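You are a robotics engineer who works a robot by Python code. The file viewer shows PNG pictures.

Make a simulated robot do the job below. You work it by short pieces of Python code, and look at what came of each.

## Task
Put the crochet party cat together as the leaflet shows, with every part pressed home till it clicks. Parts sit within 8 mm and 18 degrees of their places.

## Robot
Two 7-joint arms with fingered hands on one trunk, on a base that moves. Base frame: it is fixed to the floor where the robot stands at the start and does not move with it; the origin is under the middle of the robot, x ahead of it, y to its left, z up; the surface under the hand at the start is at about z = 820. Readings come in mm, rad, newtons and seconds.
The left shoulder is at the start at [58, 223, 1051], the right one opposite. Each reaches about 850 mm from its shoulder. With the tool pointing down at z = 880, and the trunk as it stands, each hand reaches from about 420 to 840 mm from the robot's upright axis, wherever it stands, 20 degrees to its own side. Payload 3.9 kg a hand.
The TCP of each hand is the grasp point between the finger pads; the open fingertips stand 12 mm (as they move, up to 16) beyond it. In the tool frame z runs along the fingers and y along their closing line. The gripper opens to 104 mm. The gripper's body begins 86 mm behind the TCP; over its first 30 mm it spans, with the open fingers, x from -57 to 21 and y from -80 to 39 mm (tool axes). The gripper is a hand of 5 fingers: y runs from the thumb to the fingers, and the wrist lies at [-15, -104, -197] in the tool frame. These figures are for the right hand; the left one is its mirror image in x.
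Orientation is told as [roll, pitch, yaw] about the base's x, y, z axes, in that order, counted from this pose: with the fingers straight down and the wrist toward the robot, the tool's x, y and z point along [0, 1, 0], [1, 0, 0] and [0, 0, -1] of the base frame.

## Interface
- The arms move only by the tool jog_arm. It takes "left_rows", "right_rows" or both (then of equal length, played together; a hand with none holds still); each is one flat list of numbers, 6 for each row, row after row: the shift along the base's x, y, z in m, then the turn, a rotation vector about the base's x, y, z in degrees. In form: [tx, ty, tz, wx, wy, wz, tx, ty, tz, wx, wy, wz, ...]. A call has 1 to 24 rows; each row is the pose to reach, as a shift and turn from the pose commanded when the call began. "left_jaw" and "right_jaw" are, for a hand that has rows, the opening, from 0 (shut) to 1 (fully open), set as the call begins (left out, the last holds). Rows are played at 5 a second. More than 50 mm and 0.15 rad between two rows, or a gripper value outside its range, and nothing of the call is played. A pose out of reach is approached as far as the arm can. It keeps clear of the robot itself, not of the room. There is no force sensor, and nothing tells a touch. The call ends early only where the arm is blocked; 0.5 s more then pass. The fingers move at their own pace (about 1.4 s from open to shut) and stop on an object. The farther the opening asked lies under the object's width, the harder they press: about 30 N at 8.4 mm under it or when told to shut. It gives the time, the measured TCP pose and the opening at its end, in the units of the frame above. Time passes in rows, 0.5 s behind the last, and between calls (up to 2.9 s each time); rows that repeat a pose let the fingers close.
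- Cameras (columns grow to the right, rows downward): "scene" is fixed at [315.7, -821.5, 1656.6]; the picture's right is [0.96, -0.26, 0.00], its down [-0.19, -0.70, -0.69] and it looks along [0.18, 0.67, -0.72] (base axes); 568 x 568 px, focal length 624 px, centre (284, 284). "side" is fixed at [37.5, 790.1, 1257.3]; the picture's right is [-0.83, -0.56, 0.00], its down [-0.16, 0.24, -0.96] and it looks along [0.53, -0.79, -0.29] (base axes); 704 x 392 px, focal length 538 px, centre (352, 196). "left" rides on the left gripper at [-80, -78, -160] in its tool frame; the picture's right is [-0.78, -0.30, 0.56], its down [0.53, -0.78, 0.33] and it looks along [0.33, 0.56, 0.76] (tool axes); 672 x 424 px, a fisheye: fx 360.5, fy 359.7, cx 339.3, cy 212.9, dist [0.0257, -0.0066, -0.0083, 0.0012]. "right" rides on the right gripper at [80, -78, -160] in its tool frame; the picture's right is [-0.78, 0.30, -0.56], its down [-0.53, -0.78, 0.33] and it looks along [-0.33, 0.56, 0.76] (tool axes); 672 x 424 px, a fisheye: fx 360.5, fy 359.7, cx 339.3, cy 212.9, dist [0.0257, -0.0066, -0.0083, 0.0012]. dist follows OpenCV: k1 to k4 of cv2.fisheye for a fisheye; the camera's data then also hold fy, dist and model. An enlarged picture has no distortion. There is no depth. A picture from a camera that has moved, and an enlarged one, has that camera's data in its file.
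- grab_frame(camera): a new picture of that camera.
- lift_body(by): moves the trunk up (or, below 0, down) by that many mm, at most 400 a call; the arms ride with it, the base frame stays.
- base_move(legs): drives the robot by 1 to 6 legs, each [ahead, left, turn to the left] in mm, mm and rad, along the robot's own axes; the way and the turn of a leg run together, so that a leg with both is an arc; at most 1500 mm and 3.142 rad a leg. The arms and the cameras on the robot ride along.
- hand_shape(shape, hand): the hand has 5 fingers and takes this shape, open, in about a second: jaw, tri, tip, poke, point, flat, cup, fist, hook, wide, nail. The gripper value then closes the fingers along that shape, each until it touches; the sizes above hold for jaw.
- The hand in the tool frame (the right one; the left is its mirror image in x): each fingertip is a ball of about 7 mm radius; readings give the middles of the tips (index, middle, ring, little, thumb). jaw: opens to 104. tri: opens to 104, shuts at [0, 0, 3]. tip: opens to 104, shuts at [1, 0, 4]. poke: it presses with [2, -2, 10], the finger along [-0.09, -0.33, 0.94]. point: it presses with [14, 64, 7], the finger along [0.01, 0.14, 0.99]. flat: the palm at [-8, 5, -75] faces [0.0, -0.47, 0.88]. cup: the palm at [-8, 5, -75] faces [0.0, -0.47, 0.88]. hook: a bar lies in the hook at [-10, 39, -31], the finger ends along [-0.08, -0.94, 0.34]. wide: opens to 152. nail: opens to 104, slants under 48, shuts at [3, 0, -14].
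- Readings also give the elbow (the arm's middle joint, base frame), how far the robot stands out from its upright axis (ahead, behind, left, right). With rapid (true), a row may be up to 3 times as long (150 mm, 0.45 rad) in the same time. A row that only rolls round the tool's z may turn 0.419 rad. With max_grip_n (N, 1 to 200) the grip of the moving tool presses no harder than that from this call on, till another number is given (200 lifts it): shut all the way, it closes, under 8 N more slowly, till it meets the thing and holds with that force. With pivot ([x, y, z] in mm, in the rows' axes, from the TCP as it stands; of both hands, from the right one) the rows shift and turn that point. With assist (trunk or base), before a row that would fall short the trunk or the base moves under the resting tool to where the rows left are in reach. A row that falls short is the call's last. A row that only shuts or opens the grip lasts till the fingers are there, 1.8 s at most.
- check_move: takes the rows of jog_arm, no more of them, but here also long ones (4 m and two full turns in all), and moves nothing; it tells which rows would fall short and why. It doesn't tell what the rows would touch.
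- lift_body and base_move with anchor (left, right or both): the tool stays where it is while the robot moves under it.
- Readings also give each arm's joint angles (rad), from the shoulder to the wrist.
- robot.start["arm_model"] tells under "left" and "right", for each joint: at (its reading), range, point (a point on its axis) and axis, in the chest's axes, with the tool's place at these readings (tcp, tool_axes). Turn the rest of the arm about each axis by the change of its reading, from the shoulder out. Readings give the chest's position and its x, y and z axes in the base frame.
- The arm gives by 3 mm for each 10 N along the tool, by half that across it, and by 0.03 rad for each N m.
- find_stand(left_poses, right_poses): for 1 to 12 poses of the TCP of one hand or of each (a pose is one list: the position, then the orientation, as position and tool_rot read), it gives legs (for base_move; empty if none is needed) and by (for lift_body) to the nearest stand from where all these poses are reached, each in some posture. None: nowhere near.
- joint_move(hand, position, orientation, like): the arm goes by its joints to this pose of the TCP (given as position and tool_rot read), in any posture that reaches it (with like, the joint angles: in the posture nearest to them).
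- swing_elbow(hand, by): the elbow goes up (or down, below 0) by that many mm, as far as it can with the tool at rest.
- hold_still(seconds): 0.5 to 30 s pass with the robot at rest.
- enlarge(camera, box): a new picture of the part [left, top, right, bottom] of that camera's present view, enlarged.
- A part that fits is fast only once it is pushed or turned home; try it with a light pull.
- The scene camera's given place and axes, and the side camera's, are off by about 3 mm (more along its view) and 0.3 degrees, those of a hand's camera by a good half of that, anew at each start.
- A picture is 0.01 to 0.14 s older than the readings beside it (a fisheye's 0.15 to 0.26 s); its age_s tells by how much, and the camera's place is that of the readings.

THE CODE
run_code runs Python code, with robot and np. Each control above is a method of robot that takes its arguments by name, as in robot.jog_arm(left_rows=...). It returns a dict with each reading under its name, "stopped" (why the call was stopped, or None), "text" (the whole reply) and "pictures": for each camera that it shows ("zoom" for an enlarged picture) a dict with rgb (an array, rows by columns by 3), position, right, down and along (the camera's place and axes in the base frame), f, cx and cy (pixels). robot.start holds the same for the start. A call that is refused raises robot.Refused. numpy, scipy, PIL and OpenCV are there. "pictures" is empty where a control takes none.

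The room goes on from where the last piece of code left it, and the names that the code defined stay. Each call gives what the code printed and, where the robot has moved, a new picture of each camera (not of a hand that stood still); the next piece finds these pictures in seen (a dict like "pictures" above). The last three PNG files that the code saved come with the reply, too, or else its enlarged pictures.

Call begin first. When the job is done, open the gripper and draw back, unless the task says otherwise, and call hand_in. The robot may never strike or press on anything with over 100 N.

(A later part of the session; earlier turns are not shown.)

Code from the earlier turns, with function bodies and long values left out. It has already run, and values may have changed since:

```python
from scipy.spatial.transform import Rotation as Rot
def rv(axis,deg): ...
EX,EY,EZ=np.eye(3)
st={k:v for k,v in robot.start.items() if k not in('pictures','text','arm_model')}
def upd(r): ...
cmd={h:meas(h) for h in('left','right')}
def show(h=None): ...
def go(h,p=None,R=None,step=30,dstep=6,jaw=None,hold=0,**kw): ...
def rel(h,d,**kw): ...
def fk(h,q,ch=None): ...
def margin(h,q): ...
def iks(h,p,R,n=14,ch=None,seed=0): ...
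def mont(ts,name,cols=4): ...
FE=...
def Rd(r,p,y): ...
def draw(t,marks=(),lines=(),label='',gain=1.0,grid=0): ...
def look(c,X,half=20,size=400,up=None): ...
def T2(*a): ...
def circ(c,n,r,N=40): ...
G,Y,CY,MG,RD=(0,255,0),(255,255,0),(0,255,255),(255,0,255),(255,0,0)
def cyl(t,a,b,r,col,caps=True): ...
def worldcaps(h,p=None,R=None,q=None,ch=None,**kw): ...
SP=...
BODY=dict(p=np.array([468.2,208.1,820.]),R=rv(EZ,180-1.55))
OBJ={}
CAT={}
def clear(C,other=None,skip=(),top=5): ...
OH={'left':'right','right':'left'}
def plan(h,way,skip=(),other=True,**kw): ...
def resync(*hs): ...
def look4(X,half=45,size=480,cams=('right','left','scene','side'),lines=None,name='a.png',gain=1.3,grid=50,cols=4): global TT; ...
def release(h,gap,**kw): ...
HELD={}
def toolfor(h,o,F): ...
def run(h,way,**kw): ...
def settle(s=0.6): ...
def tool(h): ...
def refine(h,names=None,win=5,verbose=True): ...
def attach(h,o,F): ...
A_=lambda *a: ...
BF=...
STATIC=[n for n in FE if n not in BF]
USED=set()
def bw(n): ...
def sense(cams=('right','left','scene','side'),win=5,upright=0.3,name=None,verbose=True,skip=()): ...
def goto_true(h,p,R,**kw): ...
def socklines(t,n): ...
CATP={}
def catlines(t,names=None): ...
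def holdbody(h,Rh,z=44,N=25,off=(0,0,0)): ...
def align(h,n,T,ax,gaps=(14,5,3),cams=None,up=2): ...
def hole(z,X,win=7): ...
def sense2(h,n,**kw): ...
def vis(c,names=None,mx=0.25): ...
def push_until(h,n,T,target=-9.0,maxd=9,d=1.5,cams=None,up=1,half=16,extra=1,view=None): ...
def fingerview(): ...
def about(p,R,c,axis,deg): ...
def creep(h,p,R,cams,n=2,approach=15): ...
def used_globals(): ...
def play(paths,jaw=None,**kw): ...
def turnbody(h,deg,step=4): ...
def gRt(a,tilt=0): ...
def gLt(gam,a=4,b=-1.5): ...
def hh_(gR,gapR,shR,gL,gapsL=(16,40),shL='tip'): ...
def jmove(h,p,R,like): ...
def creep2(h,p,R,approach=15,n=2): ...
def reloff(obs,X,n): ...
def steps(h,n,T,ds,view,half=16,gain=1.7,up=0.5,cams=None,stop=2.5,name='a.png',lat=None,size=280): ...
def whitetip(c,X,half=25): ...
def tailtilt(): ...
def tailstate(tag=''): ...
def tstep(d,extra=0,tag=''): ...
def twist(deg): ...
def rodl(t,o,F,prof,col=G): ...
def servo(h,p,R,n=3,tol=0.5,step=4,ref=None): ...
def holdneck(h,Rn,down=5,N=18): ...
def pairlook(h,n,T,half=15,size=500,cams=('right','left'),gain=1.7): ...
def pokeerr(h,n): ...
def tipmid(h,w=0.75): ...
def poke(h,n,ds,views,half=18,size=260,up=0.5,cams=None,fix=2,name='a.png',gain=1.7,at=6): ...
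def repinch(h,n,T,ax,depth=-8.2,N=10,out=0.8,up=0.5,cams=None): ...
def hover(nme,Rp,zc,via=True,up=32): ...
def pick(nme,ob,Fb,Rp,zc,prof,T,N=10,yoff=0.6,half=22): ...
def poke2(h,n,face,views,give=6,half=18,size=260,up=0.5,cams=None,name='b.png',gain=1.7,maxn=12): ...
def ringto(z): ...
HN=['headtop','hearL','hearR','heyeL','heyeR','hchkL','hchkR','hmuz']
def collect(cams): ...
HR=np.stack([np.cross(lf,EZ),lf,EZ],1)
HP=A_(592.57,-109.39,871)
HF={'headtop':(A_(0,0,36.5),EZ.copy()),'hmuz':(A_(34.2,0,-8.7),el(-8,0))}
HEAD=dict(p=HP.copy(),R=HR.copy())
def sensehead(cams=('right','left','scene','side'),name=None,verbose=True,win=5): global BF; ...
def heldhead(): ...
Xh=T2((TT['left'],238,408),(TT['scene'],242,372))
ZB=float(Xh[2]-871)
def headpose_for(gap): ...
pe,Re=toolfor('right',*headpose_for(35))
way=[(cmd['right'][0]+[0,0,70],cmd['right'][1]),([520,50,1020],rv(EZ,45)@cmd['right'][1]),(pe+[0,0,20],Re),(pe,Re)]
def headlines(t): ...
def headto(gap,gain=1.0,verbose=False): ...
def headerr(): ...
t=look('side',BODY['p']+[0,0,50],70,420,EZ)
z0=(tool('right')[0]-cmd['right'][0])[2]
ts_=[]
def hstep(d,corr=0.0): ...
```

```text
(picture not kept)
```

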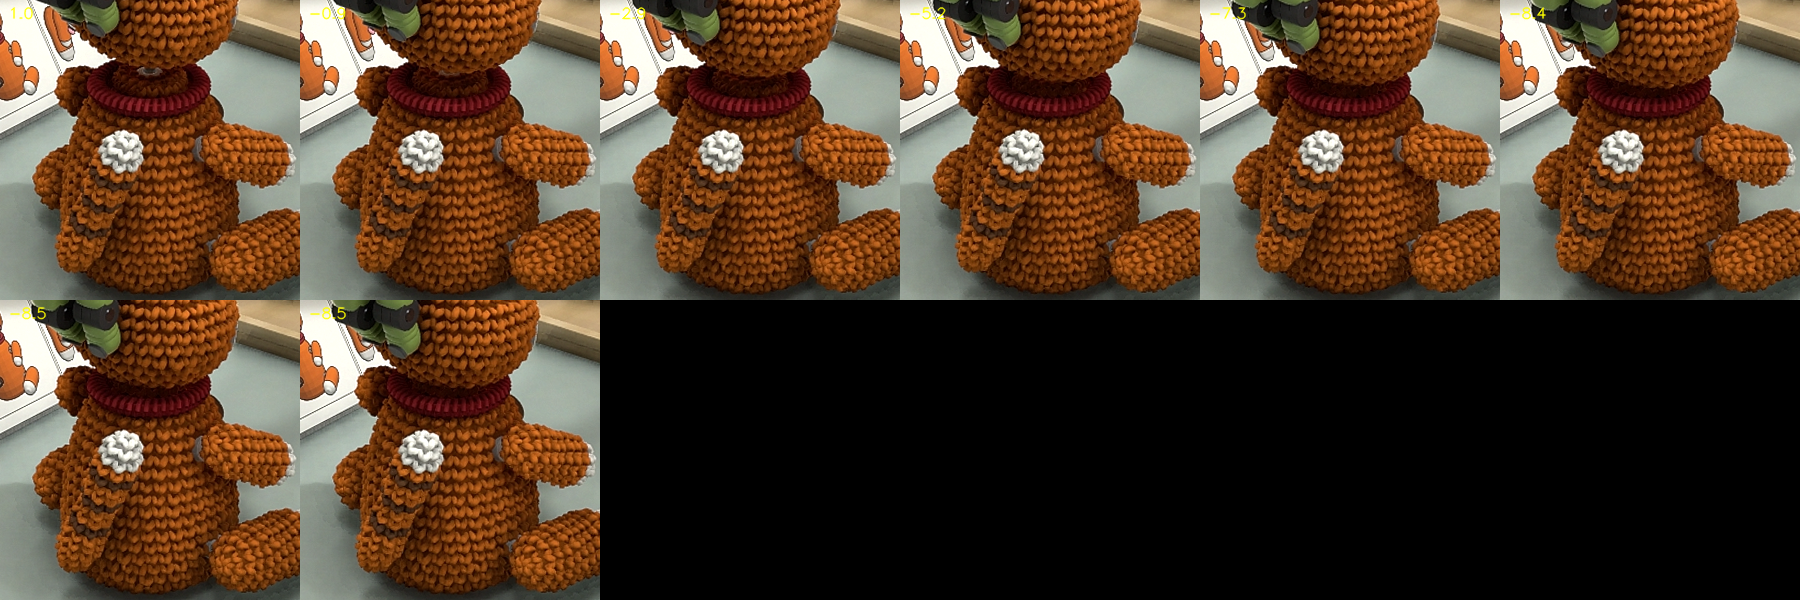

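```python
ts_=[];Xt=BODY['p']+BODY['R']@(CATP['tail'][1]+CATP['tail'][2][:,0]*71)
def tt(): t,c_=whitetip('side',Xt);print('   tail tip up %.2f'%(-(c_[1]-c0_[1])/6/0.9))
c0_=whitetip('side',Xt)[1]
hstep(2.3);tt()
for d in(-3,-3,-2,-2): hstep(d);tt()
mont(ts_,'a.png',6)
```

```text
give 5.2 peg tip rel. socket [ 0.17  0.34 -8.06] rot [0.16 0.22 0.86]
   tail tip up -0.16
give 2.8 peg tip rel. socket [ 0.17  0.27 -8.08] rot [0.16 0.12 0.85]
   tail tip up 0.25
give 0.2 peg tip rel. socket [-0.38 -0.46 -7.93] rot [ 0.42  0.13 -0.46]
   tail tip up 0.31
give -0.7 peg tip rel. socket [-0.34  0.27 -7.67] rot [ 0.62  0.09 -0.31]
   tail tip up 0.14
give -1.1 peg tip rel. socket [-0.12  0.21 -5.77] rot [0.53 0.12 0.62]
   tail tip up 2.07
at 1280 s; pictures: scene, right, side, z.png, a.png
```

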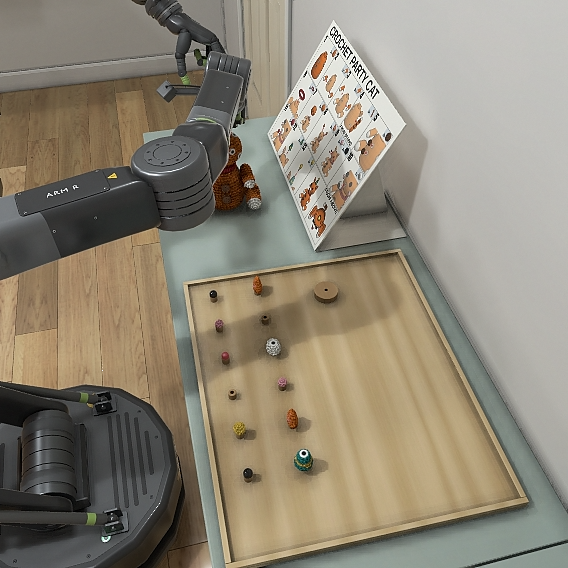

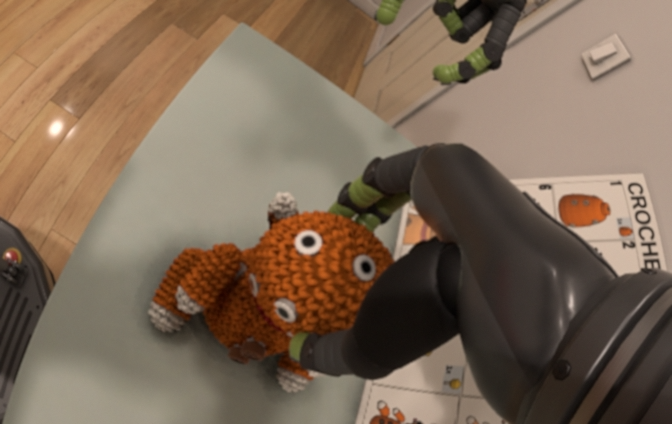

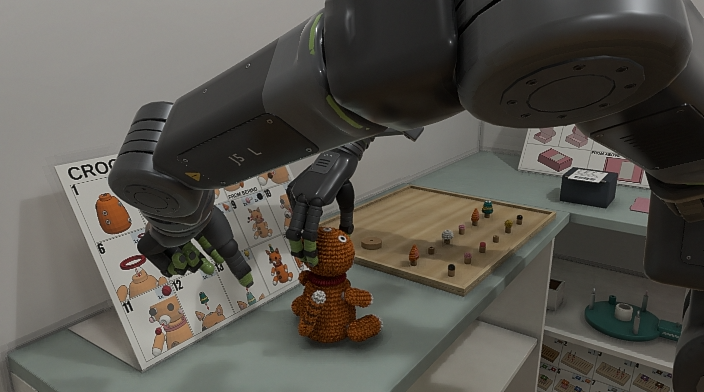

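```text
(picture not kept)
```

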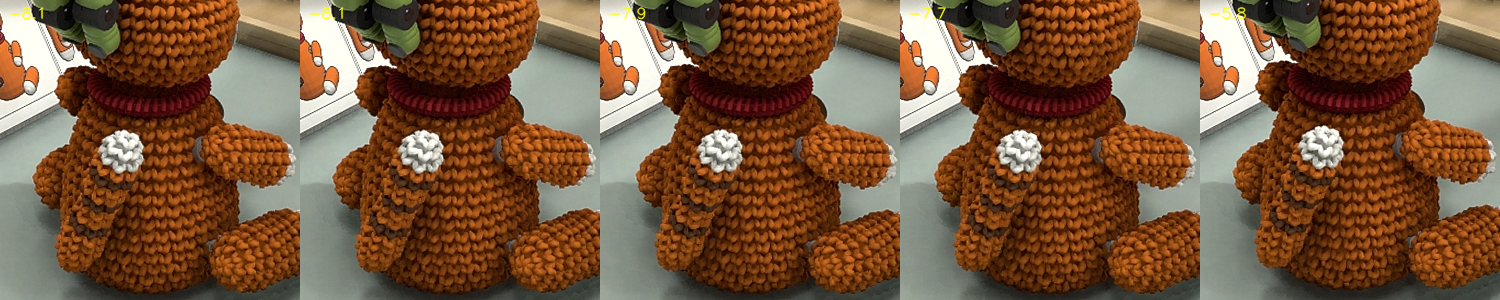

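```python
hstep(1.6);hstep(1.6);release('right',88);settle();sensehead(verbose=False);headerr()
rel('right',[0,0,55],step=10);go('right',[480,60,1070],Rd(15,0,30),step=25);settle();sensehead()
HZ=100.9-ZB
BODY['R']=rv(EZ,np.degrees(np.arctan2(HEAD['R'][1,0],HEAD['R'][0,0])));BODY['p']=A_(HEAD['p'][0],HEAD['p'][1],820.1);HZ=float(HEAD['p'][2]-820.1);print(HZ)
for n in HN: BF[n]=(HF[n][0]+[0,0,HZ],HF[n][1])
USED.add('neck');FE.pop('neck',None)
CAT['head']=[(A_(0,-8,HZ+1.5),A_(0,8,HZ+1.5),34)]
sense(name='b.png')
look4(BODY['p']+[0,0,90],half=95,size=480,gain=1.4,lines=lambda t:catlines(t,['tail','legL','legR']))
```

```text
give -1.0 peg tip rel. socket [ 0.47 -0.25 -7.34] rot [0.46 0.06 0.63]
give -0.2 peg tip rel. socket [ 0.47 -0.22 -7.83] rot [0.57 0.3  0.68]
peg tip rel. socket [ 1.16 -0.   -8.04] rot [0.18 0.25 0.6 ]
seen right:headtop right:hearL right:heyeL right:hearR right:heyeR left:headtop left:hearL left:hearR scene:hmuz scene:hearL scene:heyeL scene:hchkL side:headtop side:hearR +1 static
body [473.01 209.16 950.93] rpy [  0.1    0.31 -94.32] moved [-0.03  0.08 -0.01  0.07  0.07 -0.06] {'right': [0.9, -0.57, -1.99], 'left': [2.13, 1.48, -1.14]}
130.82682291642698
seen right:headtop right:hearL right:hearR right:heyeL right:heyeR left:headtop left:hearL left:hearR scene:hearL scene:heyeL scene:hchkL scene:hmuz side:headtop side:hearR +1 static
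body [473.21 209.21 820.09] rpy [  0.09   0.09 -94.33] moved [ 0.2   0.05 -0.01  0.08 -0.09 -0.01] {'right': [0.91, -0.58, -1.98], 'left': [2.06, 1.46, -1.17]}
at 1290 s; pictures: scene, right, side, z.png, b.png, a.png
```

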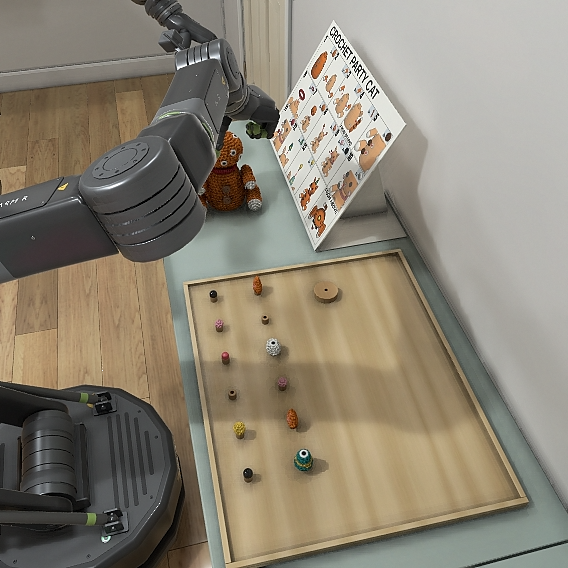

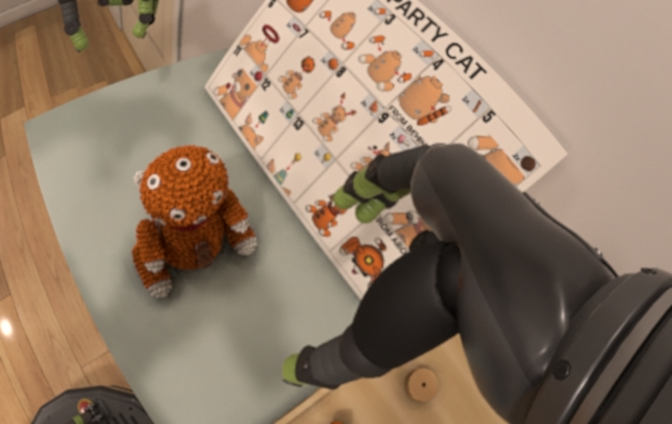

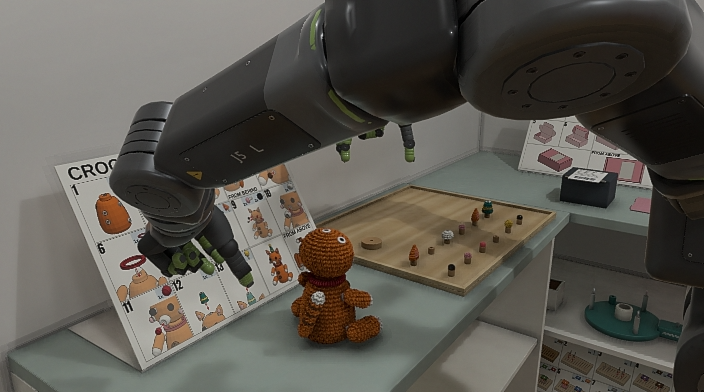

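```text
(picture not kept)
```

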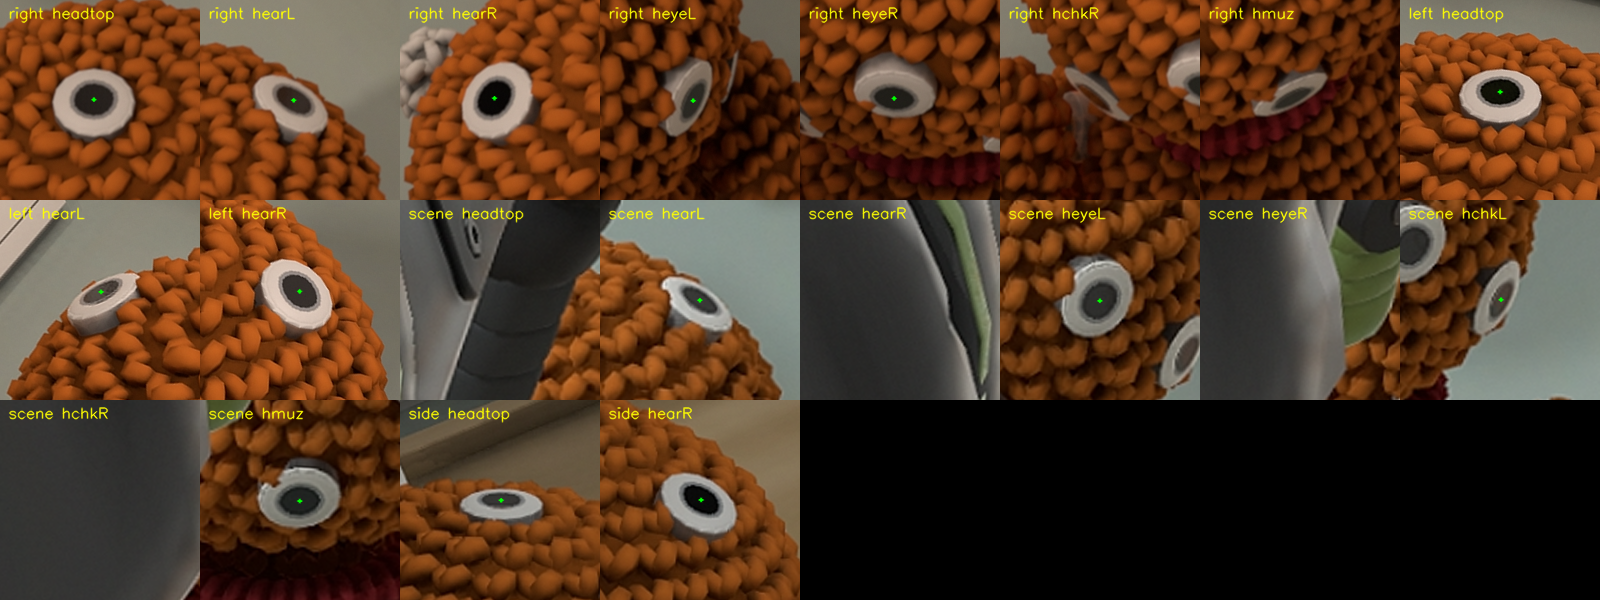

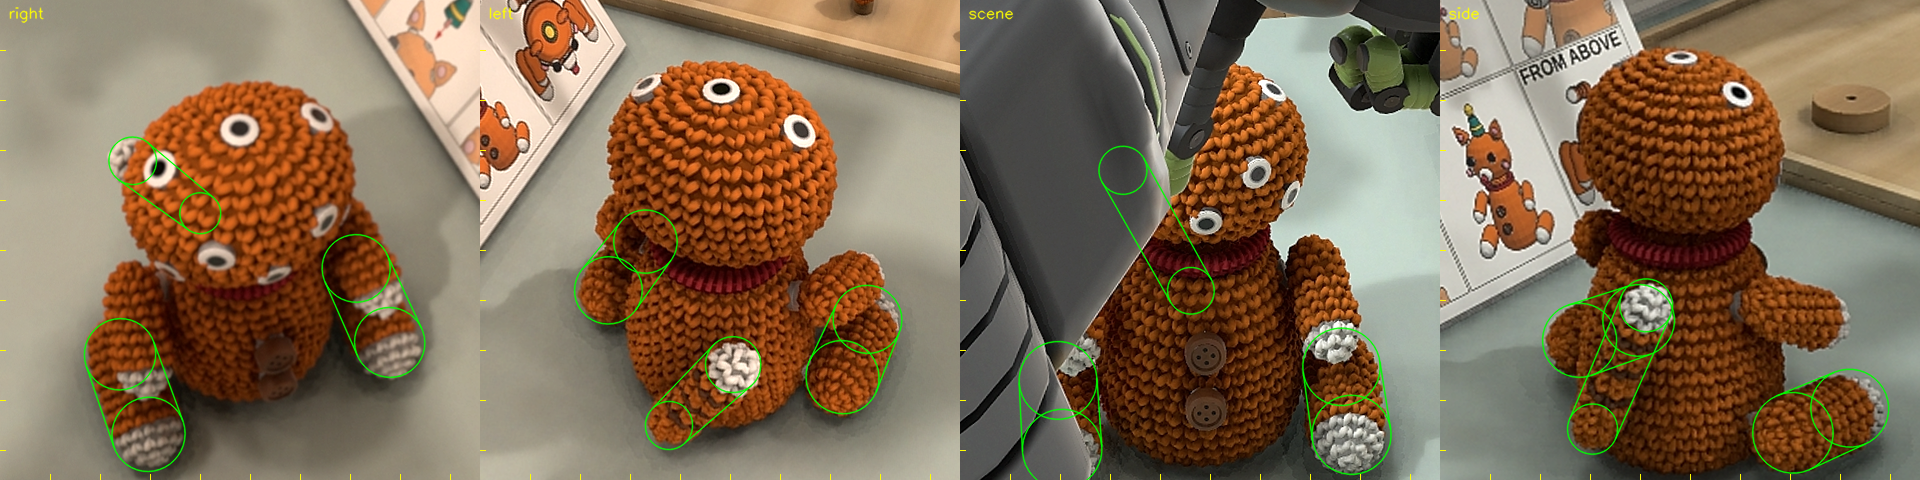

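View /workdir/runs/start0/leaf_full.png

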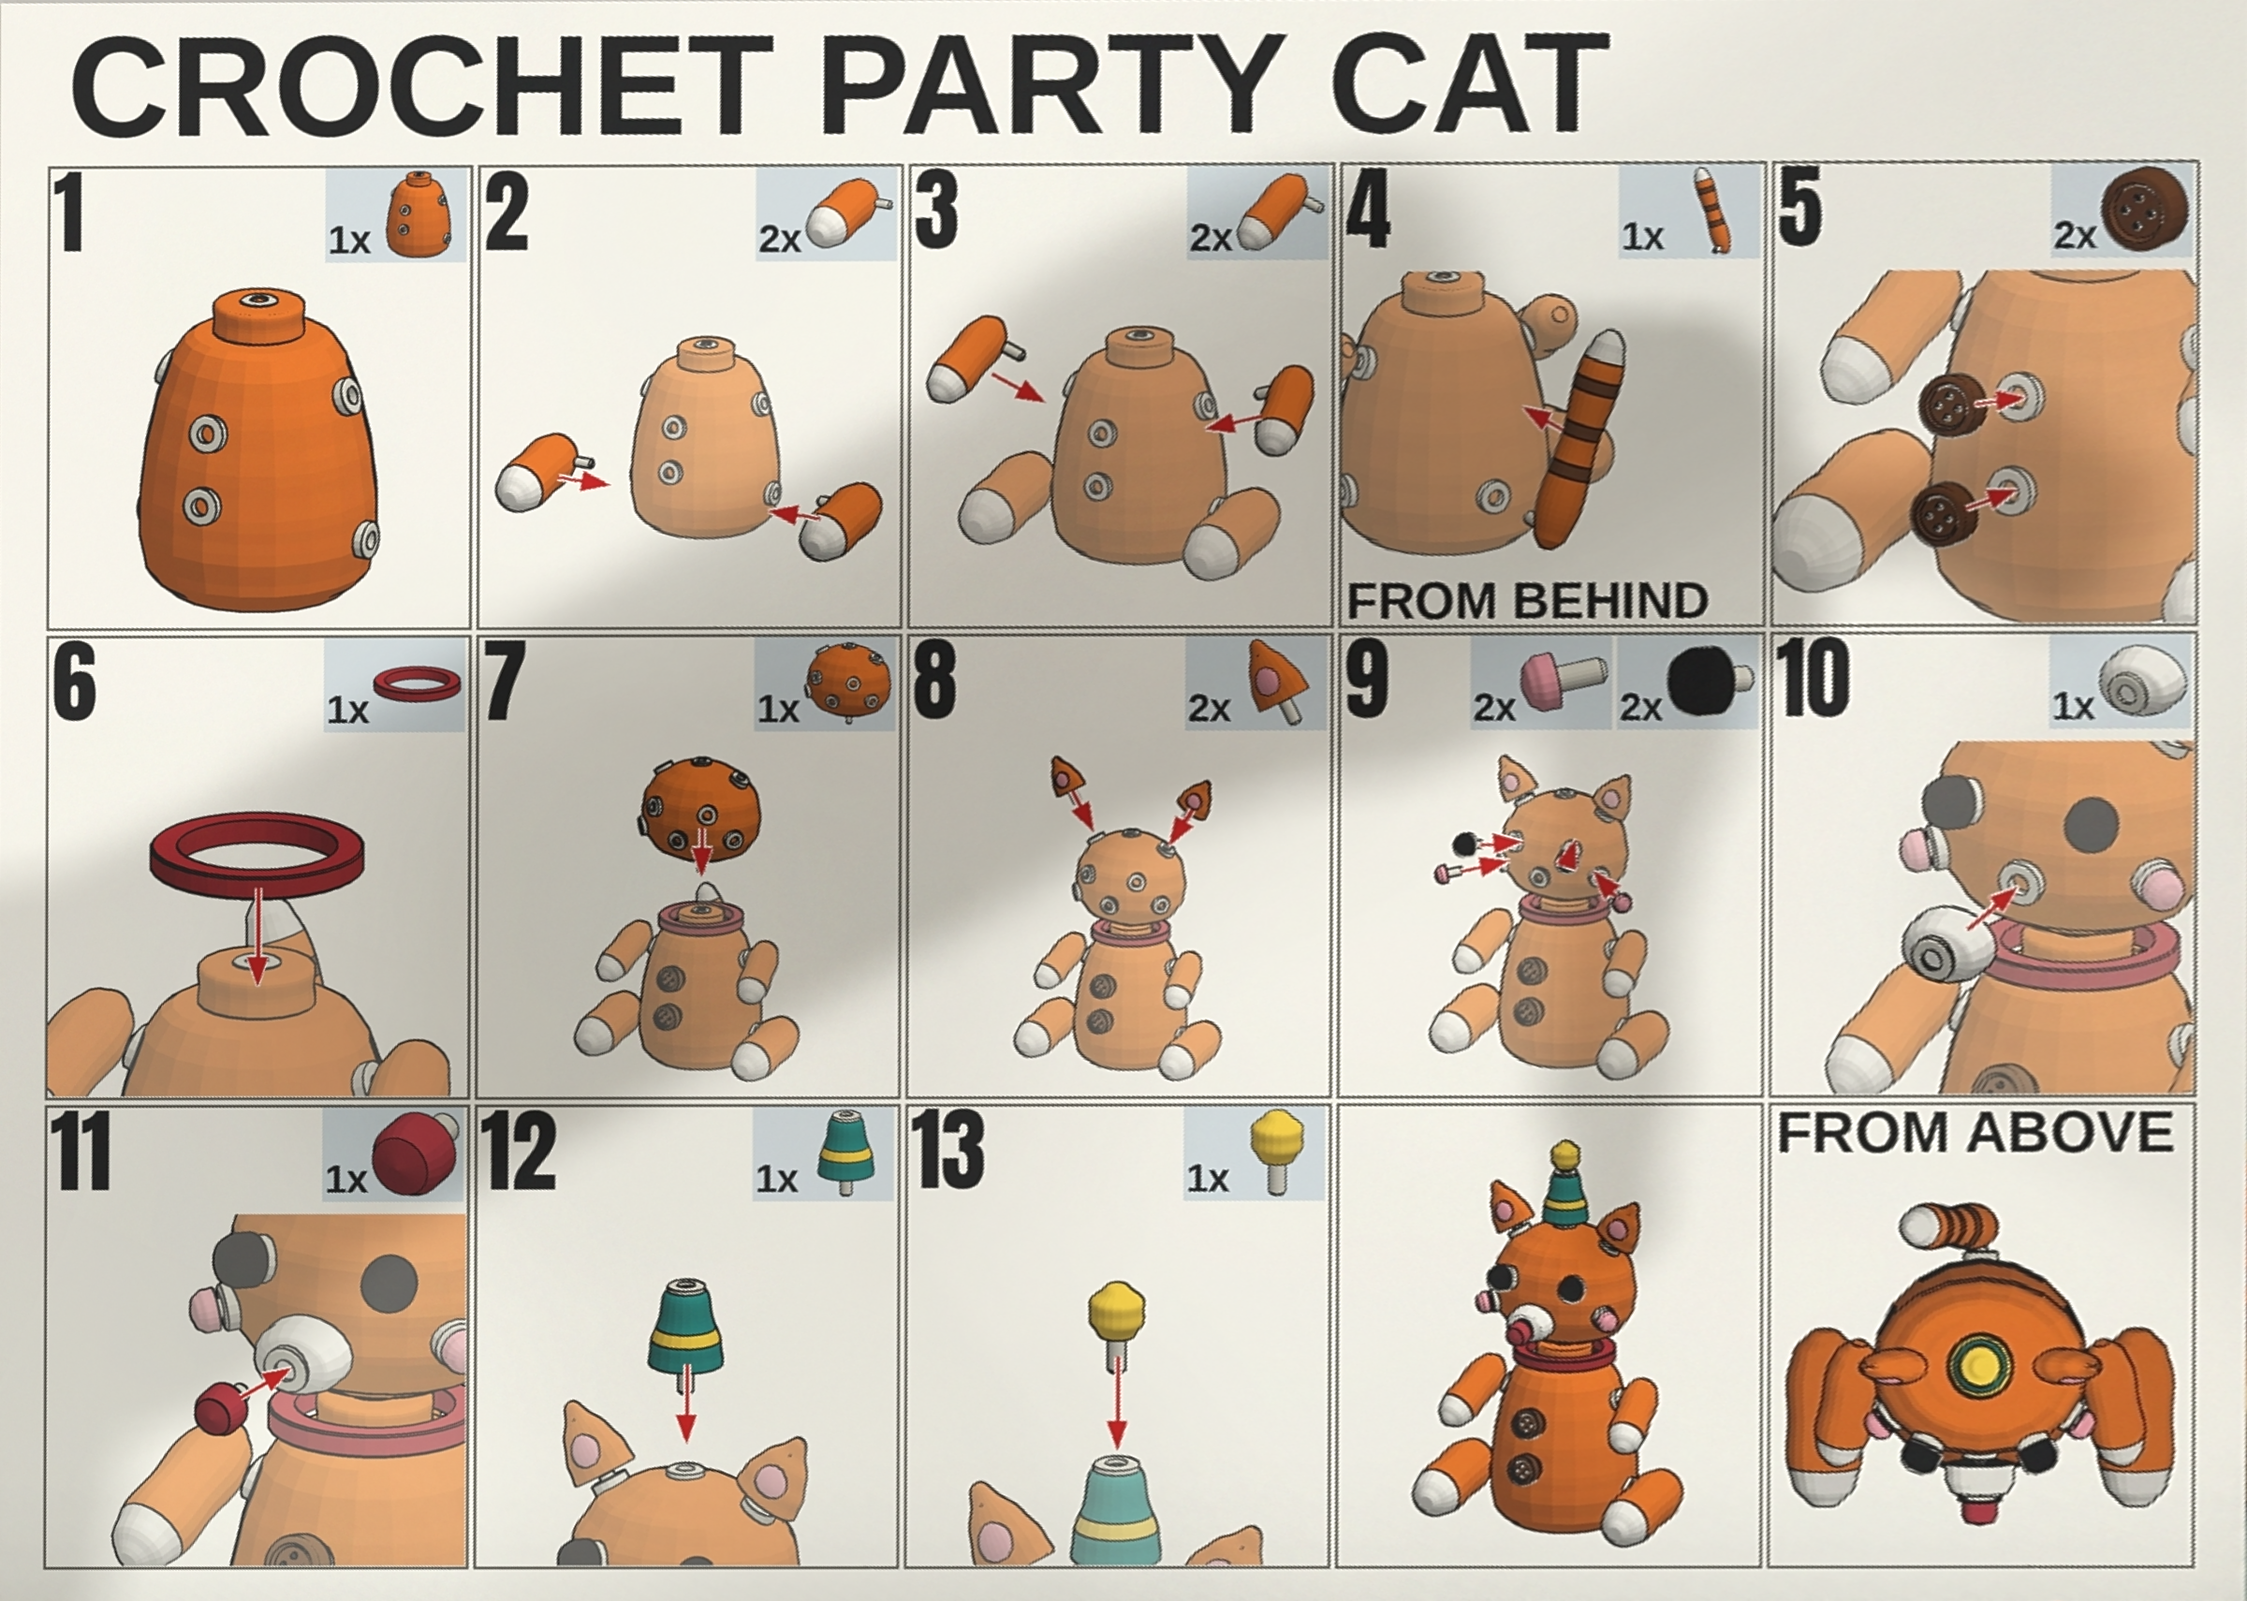

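```python
import time
print(BF);print(USED,STATIC);print(CAT);print({k:np.round(np.array([np.r_[a,b,r] for a,b,r in v]),1).tolist() for k,v in OBJ.items()})
print(SP)
```

```text
{'neck': (array([  0. ,   0. , 100.9]), array([0., 0., 1.])), 'armL': (array([ 0.  , 35.45, 72.9 ]), array([0.  , 0.93, 0.36])), 'armR': (array([  0.  , -35.45,  72.9 ]), array([ 0.  , -0.93,  0.38])), 'legL': (array([ 0. , 42.9, 24. ]), array([0., 1., 0.])), 'legR': (array([  0. , -42.9,  24. ]), array([ 0., -1.,  0.])), 'btnU': (array([37.5,  0. , 64.6]), array([0.98, 0.  , 0.22])), 'btnD': (array([41.6,  0. , 40.6]), array([0.99, 0.  , 0.1 ])), 'tail': (array([-42.55,   0.  ,  26.7 ]), array([-1.  ,  0.  ,  0.02])), 'headtop': (array([  0.  ,   0.  , 167.33]), array([0., 0., 1.])), 'hearL': (array([  0.  ,  28.53, 159.76]), array([0.  , 0.51, 0.86])), 'hearR': (array([  0.  , -28.53, 159.76]), array([ 0.  , -0.51,  0.86])), 'heyeL': (array([ 29.74,  20.03, 141.07]), array([0.9 , 0.41, 0.14])), 'heyeR': (array([ 29.74, -20.03, 141.07]), array([ 0.9 , -0.41,  0.14])), 'hchkL': (array([ 19.03,  34.25, 122.73]), array([ 0.64,  0.75, -0.14])), 'hchkR': (array([ 19.03, -34.25, 122.73]), array([ 0.64, -0.75, -0.14])), 'hmuz': (array([ 34.2 ,   0.  , 122.13]), array([ 0.99,  0.  , -0.14]))}
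{'armR', 'legR', 'tail', 'btnD', 'legL', 'neck', 'armL', 'btnU'} ['muz', 'hat']
{'legL': [(array([ 1.09, 57.9 , 23.85]), array([38.62, 57.9 , 18.57]), 15.8)], 'legR': [(array([  1.09, -57.9 ,  23.85]), array([ 38.62, -57.9 ,  18.57]), 15.8)], 'armL': [(array([ 0.17, 45.29, 76.57]), array([27.38, 50.69, 62.5 ]), 12.2)], 'armR': [(array([  0.17, -45.2 ,  76.79]), array([ 27.38, -50.92,  62.84]), 12.2)], 'tail': [(array([-52.05,   0.16,  26.5 ]), array([-50.94, -27.52,  90.13]), 9.8)], 'btnD': [(array([45.58,  0.  , 41.02]), array([45.68,  0.  , 41.03]), 8)], 'btnU': [(array([41.41,  0.  , 65.47]), array([41.5 ,  0.  , 65.49]), 8)], 'ring': [(array([24.,  0., 92.]), array([20.78, 12.  , 92.  ]), 4.5), (array([20.78, 12.  , 92.  ]), array([12.  , 20.78, 92.  ]), 4.5), (array([12.  , 20.78, 92.  ]), array([ 0., 24., 92.]), 4.5), (array([ 0., 24., 92.]), array([-12.  ,  20.78,  92.  ]), 4.5), (array([-12.  ,  20.78,  92.  ]), array([-20.78,  12.  ,  92.  ]), 4.5), (array([-20.78,  12.  ,  92.  ]), array([-24.,   0.,  92.]), 4.5), (array([-24.,   0.,  92.]), array([-20.78, -12.  ,  92.  ]), 4.5), (array([-20.78, -12.  ,  92.  ]), array([-12.  , -20.78,  92.  ]), 4.5), (array([-12.  , -20.78,  92.  ]), array([ -0., -24.,  92.]), 4.5), (array([ -0., -24.,  92.]), array([ 12.  , -20.78,  92.  ]), 4.5), (array([ 12.  , -20.78,  92.  ]), array([ 20.78, -12.  ,  92.  ]), 4.5), (array([ 20.78, -12.  ,  92.  ]), array([24., -0., 92.]), 4.5)], 'head': [(array([  0.  ,  -8.  , 132.33]), array([  0.  ,   8.  , 132.33]), 34)]}
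{'eye1': [[394.2, -69.0, 826.0, 394.2, -69.0, 844.2, 8.0]], 'chk1': [[390.8, -139.0, 826.0, 390.8, -139.0, 844.1, 8.0]], 'nose': [[387.3, -208.6, 826.0, 387.3, -208.6, 844.7, 8.0]], 'chk2': [[463.5, -282.7, 826.0, 463.5, -282.7, 844.6, 8.0]], 'ear1': [[473.6, -72.6, 826.0, 473.6, -72.6, 858.0, 13.0]], 'ear2': [[459.0, -350.9, 826.0, 459.0, -350.9, 858.1, 13.0]], 'muz': [[467.2, -213.4, 826.0, 467.2, -213.4, 843.6, 14.0]], 'hat': [[456.7, -423.1, 826.0, 456.7, -423.1, 856.7, 14.0]], 'pom': [[380.4, -348.4, 826.0, 380.4, -348.4, 848.0, 8.0]], 'eye2': [[376.8, -418.8, 826.0, 376.8, -418.8, 844.3, 8.0]]}
{'btn1': array([ 470.74, -143.16,  848.85]), 'btn2': array([ 383.9 , -279.07,  848.69]), 'eye1': array([394.18, -69.05, 845.17]), 'chk1': array([ 390.84, -139.04,  845.06]), 'nose': array([ 387.29, -208.63,  845.74]), 'chk2': array([ 463.52, -282.71,  845.59]), 'ear1': array([473.61, -72.56, 870.05]), 'ear2': array([ 458.99, -350.86,  870.1 ]), 'muz': array([ 467.2 , -213.36,  856.56]), 'hat': array([ 456.69, -423.08,  869.7 ]), 'pom': array([ 380.37, -348.4 ,  849.  ]), 'eye2': array([ 376.83, -418.81,  845.3 ]), 'ring': array([ 520.75, -472.84,  830.  ])}
at 1290 s; pictures: none, as the robot has not moved
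```

```python
ts=[]
for n in ('ear1','ear2'):
    for c in ('right','scene','side'):
        t=look(c,SP[n]-[0,0,17],24,420,EZ)
        if t is not None: ts.append(draw(t,label=c+' '+n,gain=1.4,grid=50))
mont(ts,'a.png',3)
look4(BODY['p']+[0,0,100],half=130,size=560,name='b.png',cols=2)
HC=BODY['p']+BODY['R']@A_(0,0,131)
print(HC)
for r in (-50,-60,-70,-80):
  for yw in (0,-20):
    for lab,Rh in (('a',rv([0,0,1],-4.3)@rv([1,0,0],r)@Rd(0,0,yw)),):
        p=HC-Rh[:,2]*0
        qs=iks('left',p,Rh)
        print(r,yw,[(np.round(q,2).tolist(),round(margin('left',q),2)) for q in qs[:2]])
```

```text
[472.99 209.03 951.09]
-50 0 [([0.52, 1.09, -0.48, 1.91, 1.59, -0.78, 0.62], 0.6), ([0.49, 1.06, -0.43, 1.91, -1.57, 0.82, -2.52], 0.48)]
-50 -20 [([0.35, 0.7, -0.03, 1.8, 1.61, -1.13, 0.07], 0.71), ([1.59, 1.26, -1.91, 1.8, -0.21, 0.41, 2.41], 0.6)]
-60 0 [([0.4, 1.03, -0.37, 1.85, 1.79, -0.75, 0.47], 0.67), ([0.32, 0.86, -0.16, 1.85, -1.51, 0.94, -2.64], 0.36)]
-60 -20 [([1.34, 1.25, -1.69, 1.73, 0.04, 0.51, 2.2], 0.78), ([0.3, 0.58, 0.08, 1.73, 1.69, -1.17, 0.0], 0.78)]
-70 0 [([0.26, 0.6, 0.08, 1.78, 1.62, -1.13, 0.43], 0.74), ([1.52, 1.26, -1.94, 1.78, 0.18, 0.42, 2.46], 0.54)]
-70 -20 [([1.16, 1.22, -1.57, 1.66, 0.25, 0.64, 2.05], 0.86), ([0.28, 0.47, 0.16, 1.66, 1.77, -1.22, -0.05], 0.79)]
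-80 0 [([0.24, 0.49, 0.15, 1.71, 1.71, -1.17, 0.37], 0.81), ([1.29, 1.24, -1.75, 1.71, 0.36, 0.56, 2.34], 0.66)]
-80 -20 [([1.05, 1.17, -1.52, 1.58, 0.43, 0.77, 1.96], 0.93), ([0.27, 0.37, 0.23, 1.58, 1.85, -1.26, -0.08], 0.75)]
at 1290 s; pictures: a.png, b.png
```

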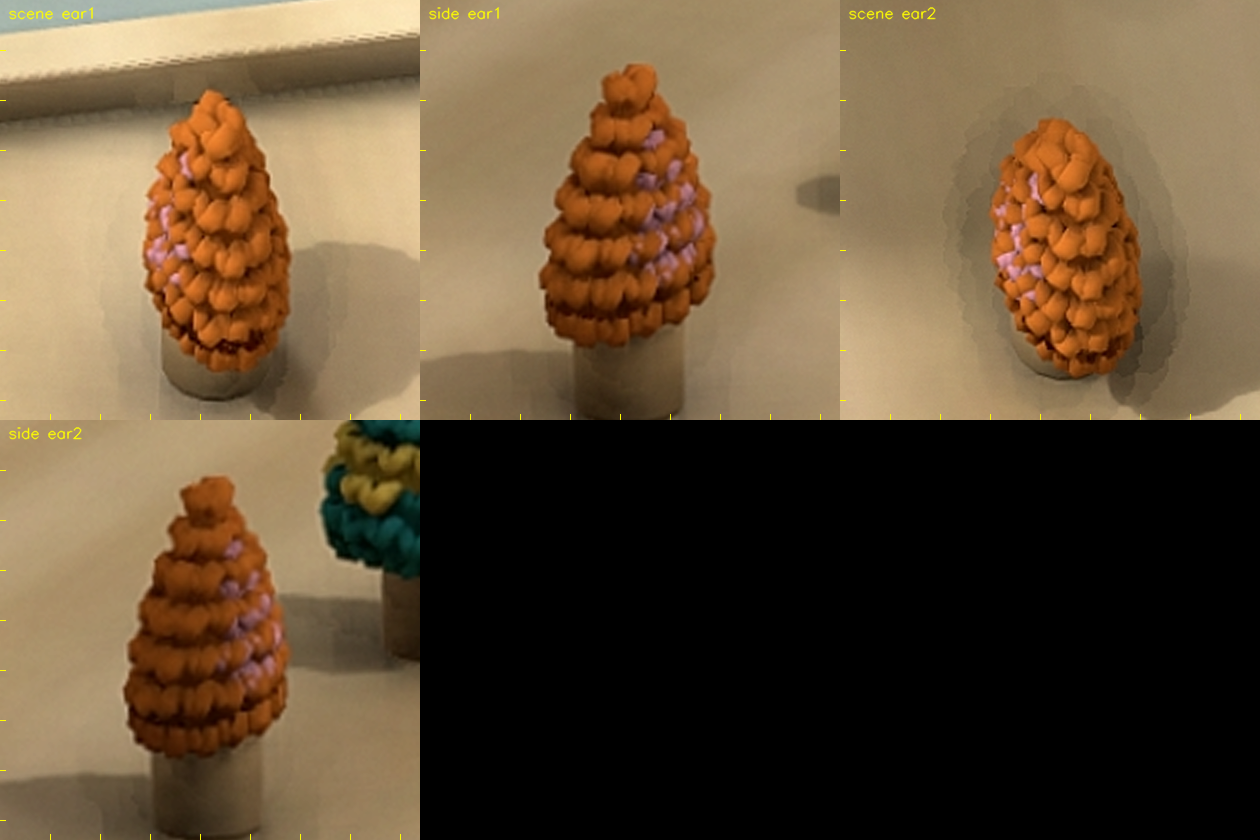

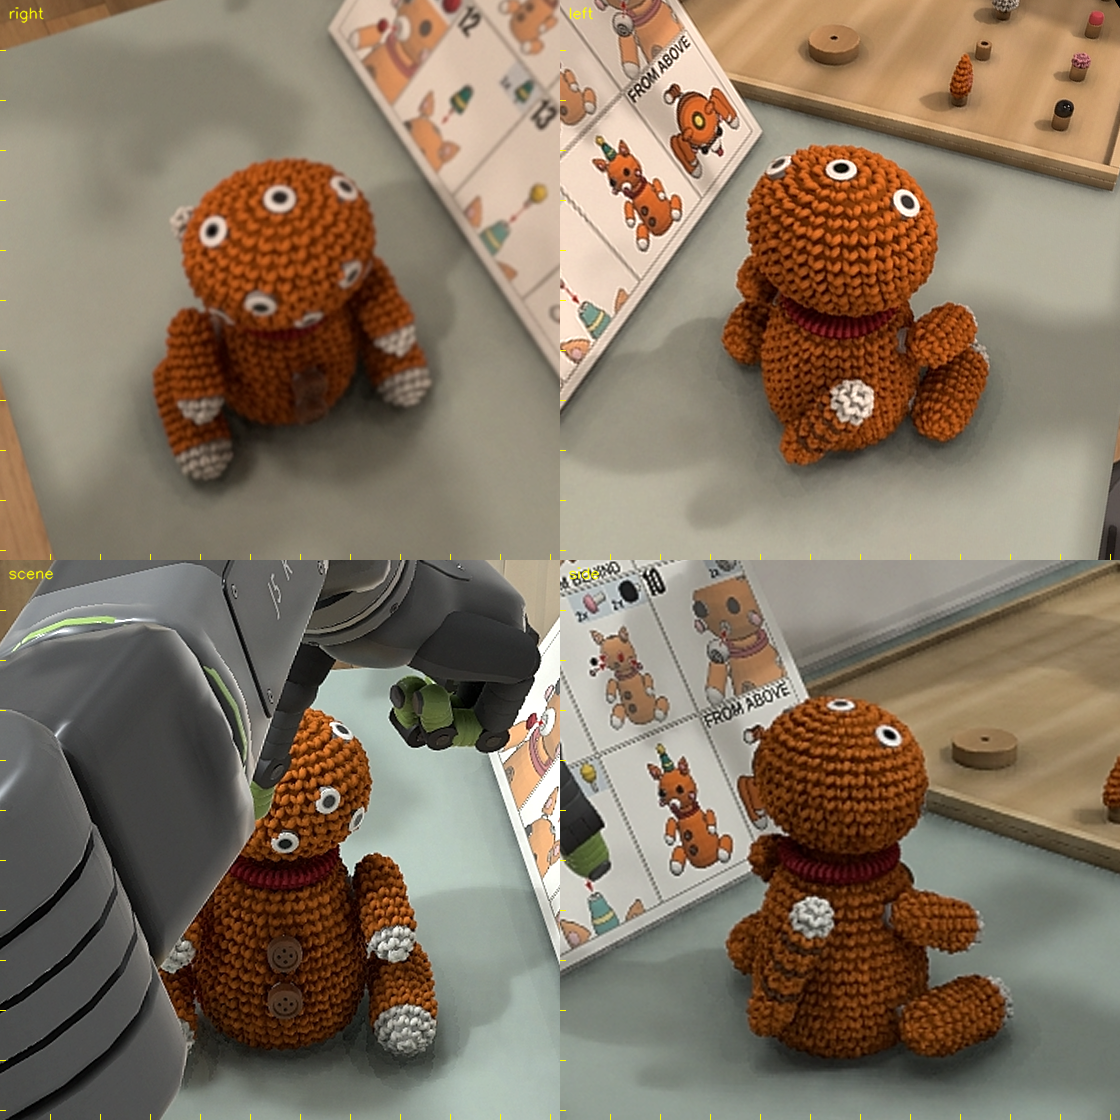

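```python
BYAW=np.degrees(np.arctan2(BODY['R'][1,0],BODY['R'][0,0]))
RH_=rv([0,0,1],BYAW+90)@Rd(-70,0,0)
pH_=HC-5*RH_[:,2]
way=[(pH_-130*RH_[:,2]+[0,0,10],RH_),(pH_-55*RH_[:,2],RH_)]
plan('left',way+[(pH_,RH_)],gap=104,shape='tri')
release('left',104)
run('left',way[:1]);settle();show('left');print(st['left_joint angles'],st['left_elbow'])
```

```text
left [ 482.57  335.53 1007.27] ik False mg 0.00 [(102.0, 'cat_head', 't1'), (106.9, 'cat_tail', 't4'), (131.7, 'cat_ring', 't1'), (138.1, 'body', 't1')]
left [477.25 265.25 971.61] ik False mg 0.00 [(34.4, 'cat_head', 't4'), (50.5, 'cat_tail', 't4'), (64.6, 'cat_ring', 't1'), (67.4, 'cat_armL', 't1')]
left [473.34 213.72 952.8 ] ik False mg 0.00 [(4.3, 'cat_head', 'f2'), (16.2, 'cat_tail', 'f3'), (23.3, 'cat_ring', 'f2'), (28.3, 'body', 'f2')]
left hand would fall short: row 1, 2, 3 (row 1: joint 1, 5 at its end (1 is at the shoulder); short by 20.0 mm and 0.209 rad; another posture of the arm reaches the last pose; with assist the robot looks for a place from which the rows are in reach)
left p [ 478.5  352.1 1004.7] err [-4.07 16.57 -2.57] rerr [11.8  -0.99 -1.52] gap 99.3 q [-1.1   1.75  0.89  1.52  2.88 -0.82 -0.31]
[-1.096, 1.752, 0.888, 1.517, 2.876, -0.817, -0.311] [97.7, 541.3, 1173.8]
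at 1298 s; pictures: scene, left, side
```

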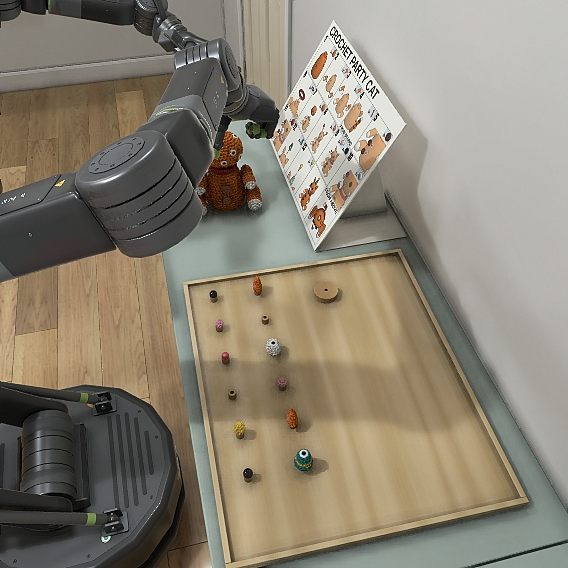

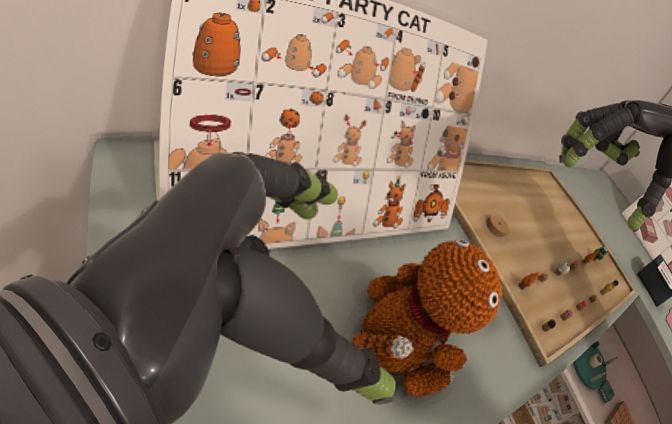

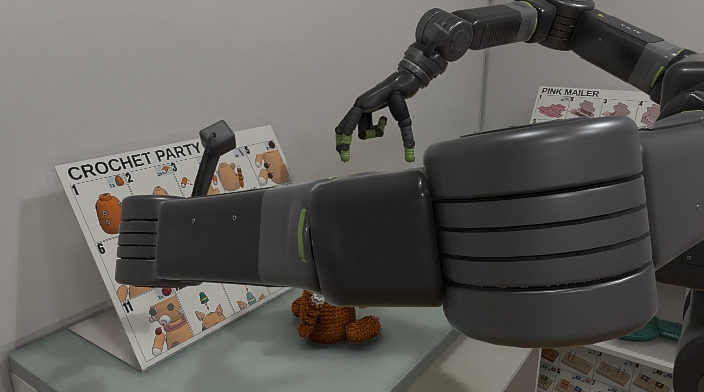

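```python
resync('left')
for i in range(3):
    r=upd(robot.swing_elbow(hand='left',by=-120));print(r['text'][:200]);print(st['left_joint angles'],st['left_elbow'])
    if st['left_elbow'][2]<900: break
resync('left');show('left')
plan('left',way+[(pH_,RH_)],gap=104,shape='tri')
```

```text
clock: 1298.4
left_position: [478.6, 352.0, 1004.7]
left_tool_rot: [-1.015, 0.001, -0.102]
left_finger_gap: 99.3
left_shape: tri
left_fingertips: [[-9.2, 57.7, 3.5], [8.7, 58.8, 4.6], [24.8, -7.8, -55
[-1.096, 1.754, 0.888, 1.517, 2.876, -0.817, -0.312] [97.7, 541.3, 1173.8]
clock: 1298.9
left_position: [478.6, 352.0, 1004.7]
left_tool_rot: [-1.015, 0.001, -0.102]
left_finger_gap: 99.3
left_shape: tri
left_fingertips: [[-9.2, 57.7, 3.5], [8.7, 58.8, 4.6], [24.8, -7.8, -55
[-1.096, 1.754, 0.888, 1.517, 2.876, -0.817, -0.312] [97.7, 541.3, 1173.8]
clock: 1299.4
left_position: [478.5, 352.0, 1004.7]
left_tool_rot: [-1.015, 0.001, -0.102]
left_finger_gap: 99.3
left_shape: tri
left_fingertips: [[-9.2, 57.7, 3.5], [8.7, 58.8, 4.6], [24.8, -7.8, -55
[-1.096, 1.754, 0.888, 1.517, 2.876, -0.817, -0.312] [97.7, 541.3, 1173.8]
left p [ 478.5  352.  1004.7] err [0. 0. 0.] rerr [0. 0. 0.] gap 99.3 q [-1.1   1.75  0.89  1.52  2.88 -0.82 -0.31]
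left [ 482.57  335.53 1007.27] ik False mg 0.00 [(102.0, 'cat_head', 't1'), (106.9, 'cat_tail', 't4'), (131.7, 'cat_ring', 't1'), (138.1, 'body', 't1')]
left [477.25 265.25 971.61] ik False mg 0.00 [(34.4, 'cat_head', 't4'), (50.5, 'cat_tail', 't4'), (64.6, 'cat_ring', 't1'), (67.4, 'cat_armL', 't1')]
left [473.34 213.72 952.8 ] ik False mg 0.00 [(4.3, 'cat_head', 'f2'), (16.2, 'cat_tail', 'f3'), (23.3, 'cat_ring', 'f2'), (28.3, 'body', 'f2')]
left hand would fall short: row 1, 2, 3 (row 1: joint 1, 5 at its end (1 is at the shoulder); short by 16.0 mm and 0.209 rad; another posture of the arm reaches the last pose; with assist the robot looks for a place from which the rows are in reach)
at 1299 s; pictures: scene, side
```

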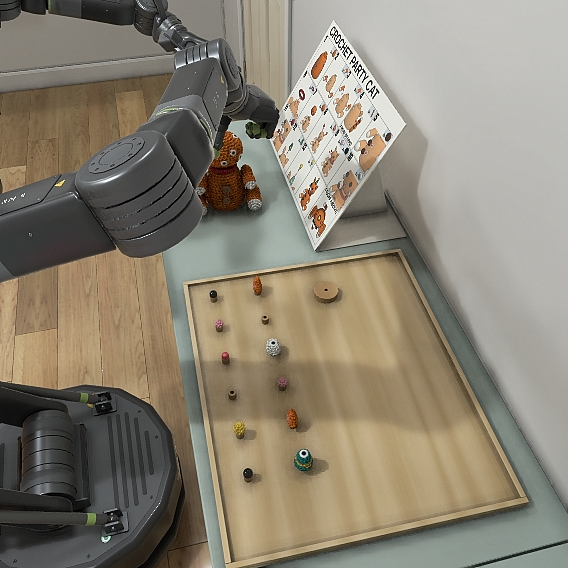

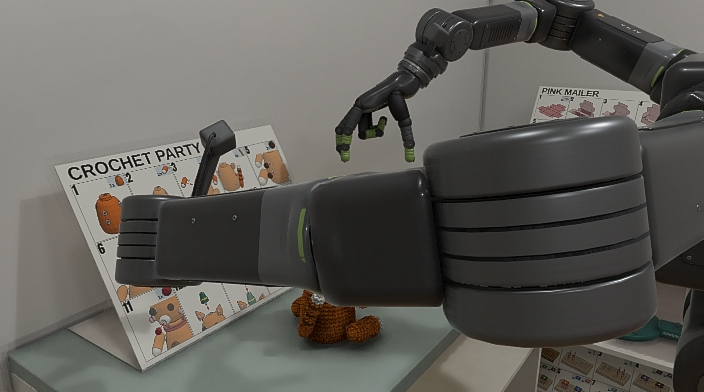

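```python
pj=pH_-170*RH_[:,2]+[0,0,30]
qs=iks('left',pj,RH_);print([(np.round(q,2).tolist(),round(margin('left',q),2)) for q in qs])
qn=np.array(st['left_joint angles']);qt=min(qs,key=lambda q:np.abs(q-A_(0.26,0.6,0.08,1.78,1.62,-1.13,0.43)).sum())
def jcheck(h,qt,n=12,**kw):
    qn=np.array(st[h+'_joint angles']);w=1e9
    for s_ in np.linspace(0,1,n):
        q=qn+(qt-qn)*s_;pp,RR,_,_=fk(h,q);c_=clear(worldcaps(h,pp,RR,q,**kw),worldcaps(OH[h]),(),2);w=min(w,c_[0][0]);print('%.2f'%s_,pp.round(),c_)
    return w
w_=jcheck('left',qt)
if w_>50: jmove('left',pj,RH_,qt)
```

```text
[([0.49, 0.89, 0.17, 1.39, 1.93, -1.41, 0.3], 0.6), ([-0.68, 2.14, -0.05, 1.39, 0.72, 1.1, 2.31], 0.42), ([-0.7, 2.25, -0.17, 1.39, -2.25, -1.19, -0.92], 0.31), ([0.51, 0.84, 0.22, 1.39, -1.27, 1.46, -2.82], 0.18), ([2.08, 0.33, 2.33, 1.39, -1.43, -1.85, -1.1], 0.16), ([1.6, 1.41, -1.73, 1.39, -0.19, 0.96, 2.89], 0.11)]
0.00 [ 479.  353. 1005.] [(111.4, 'cat_head', 't0'), (120.6, 'cat_tail', 't4')]
0.09 [ 468.  386. 1023.] [(147.4, 'cat_head', 't0'), (156.6, 'cat_tail', 't4')]
0.18 [ 456.  415. 1036.] [(178.0, 'cat_head', 't0'), (181.7, 'leaflet', 't1')]
0.27 [ 444.  437. 1042.] [(196.5, 'leaflet', 't1'), (202.0, 'cat_head', 't0')]
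0.36 [ 434.  453. 1044.] [(203.4, 'table', 'f3'), (207.9, 'leaflet', 't1')]
0.45 [ 427.  462. 1041.] [(199.2, 'table', 'f3'), (213.8, 'leaflet', 't1')]
0.55 [ 425.  464. 1036.] [(192.1, 'table', 'f3'), (213.2, 'leaflet', 't1')]
0.64 [ 429.  458. 1031.] [(184.4, 'table', 'f3'), (206.3, 'leaflet', 't1')]
0.73 [ 437.  446. 1027.] [(178.3, 'table', 'f3'), (194.7, 'leaflet', 't1')]
0.82 [ 450.  427. 1026.] [(175.9, 'table', 'f3'), (181.6, 'leaflet', 't1')]
0.91 [ 467.  403. 1031.] [(166.8, 'cat_head', 't1'), (168.7, 'leaflet', 't1')]
1.00 [ 485.  373. 1041.] [(146.6, 'cat_head', 't1'), (157.3, 'leaflet', 't1')]
left p [ 485.3  373.2 1041. ] err [-0.1   0.19  0.05] rerr [ 0.04 -0.06 -0.03] gap 99.3 q [ 0.51  1.2  -0.24  1.4   2.37 -1.13  0.12]
at 1305 s; pictures: scene, left, side
```

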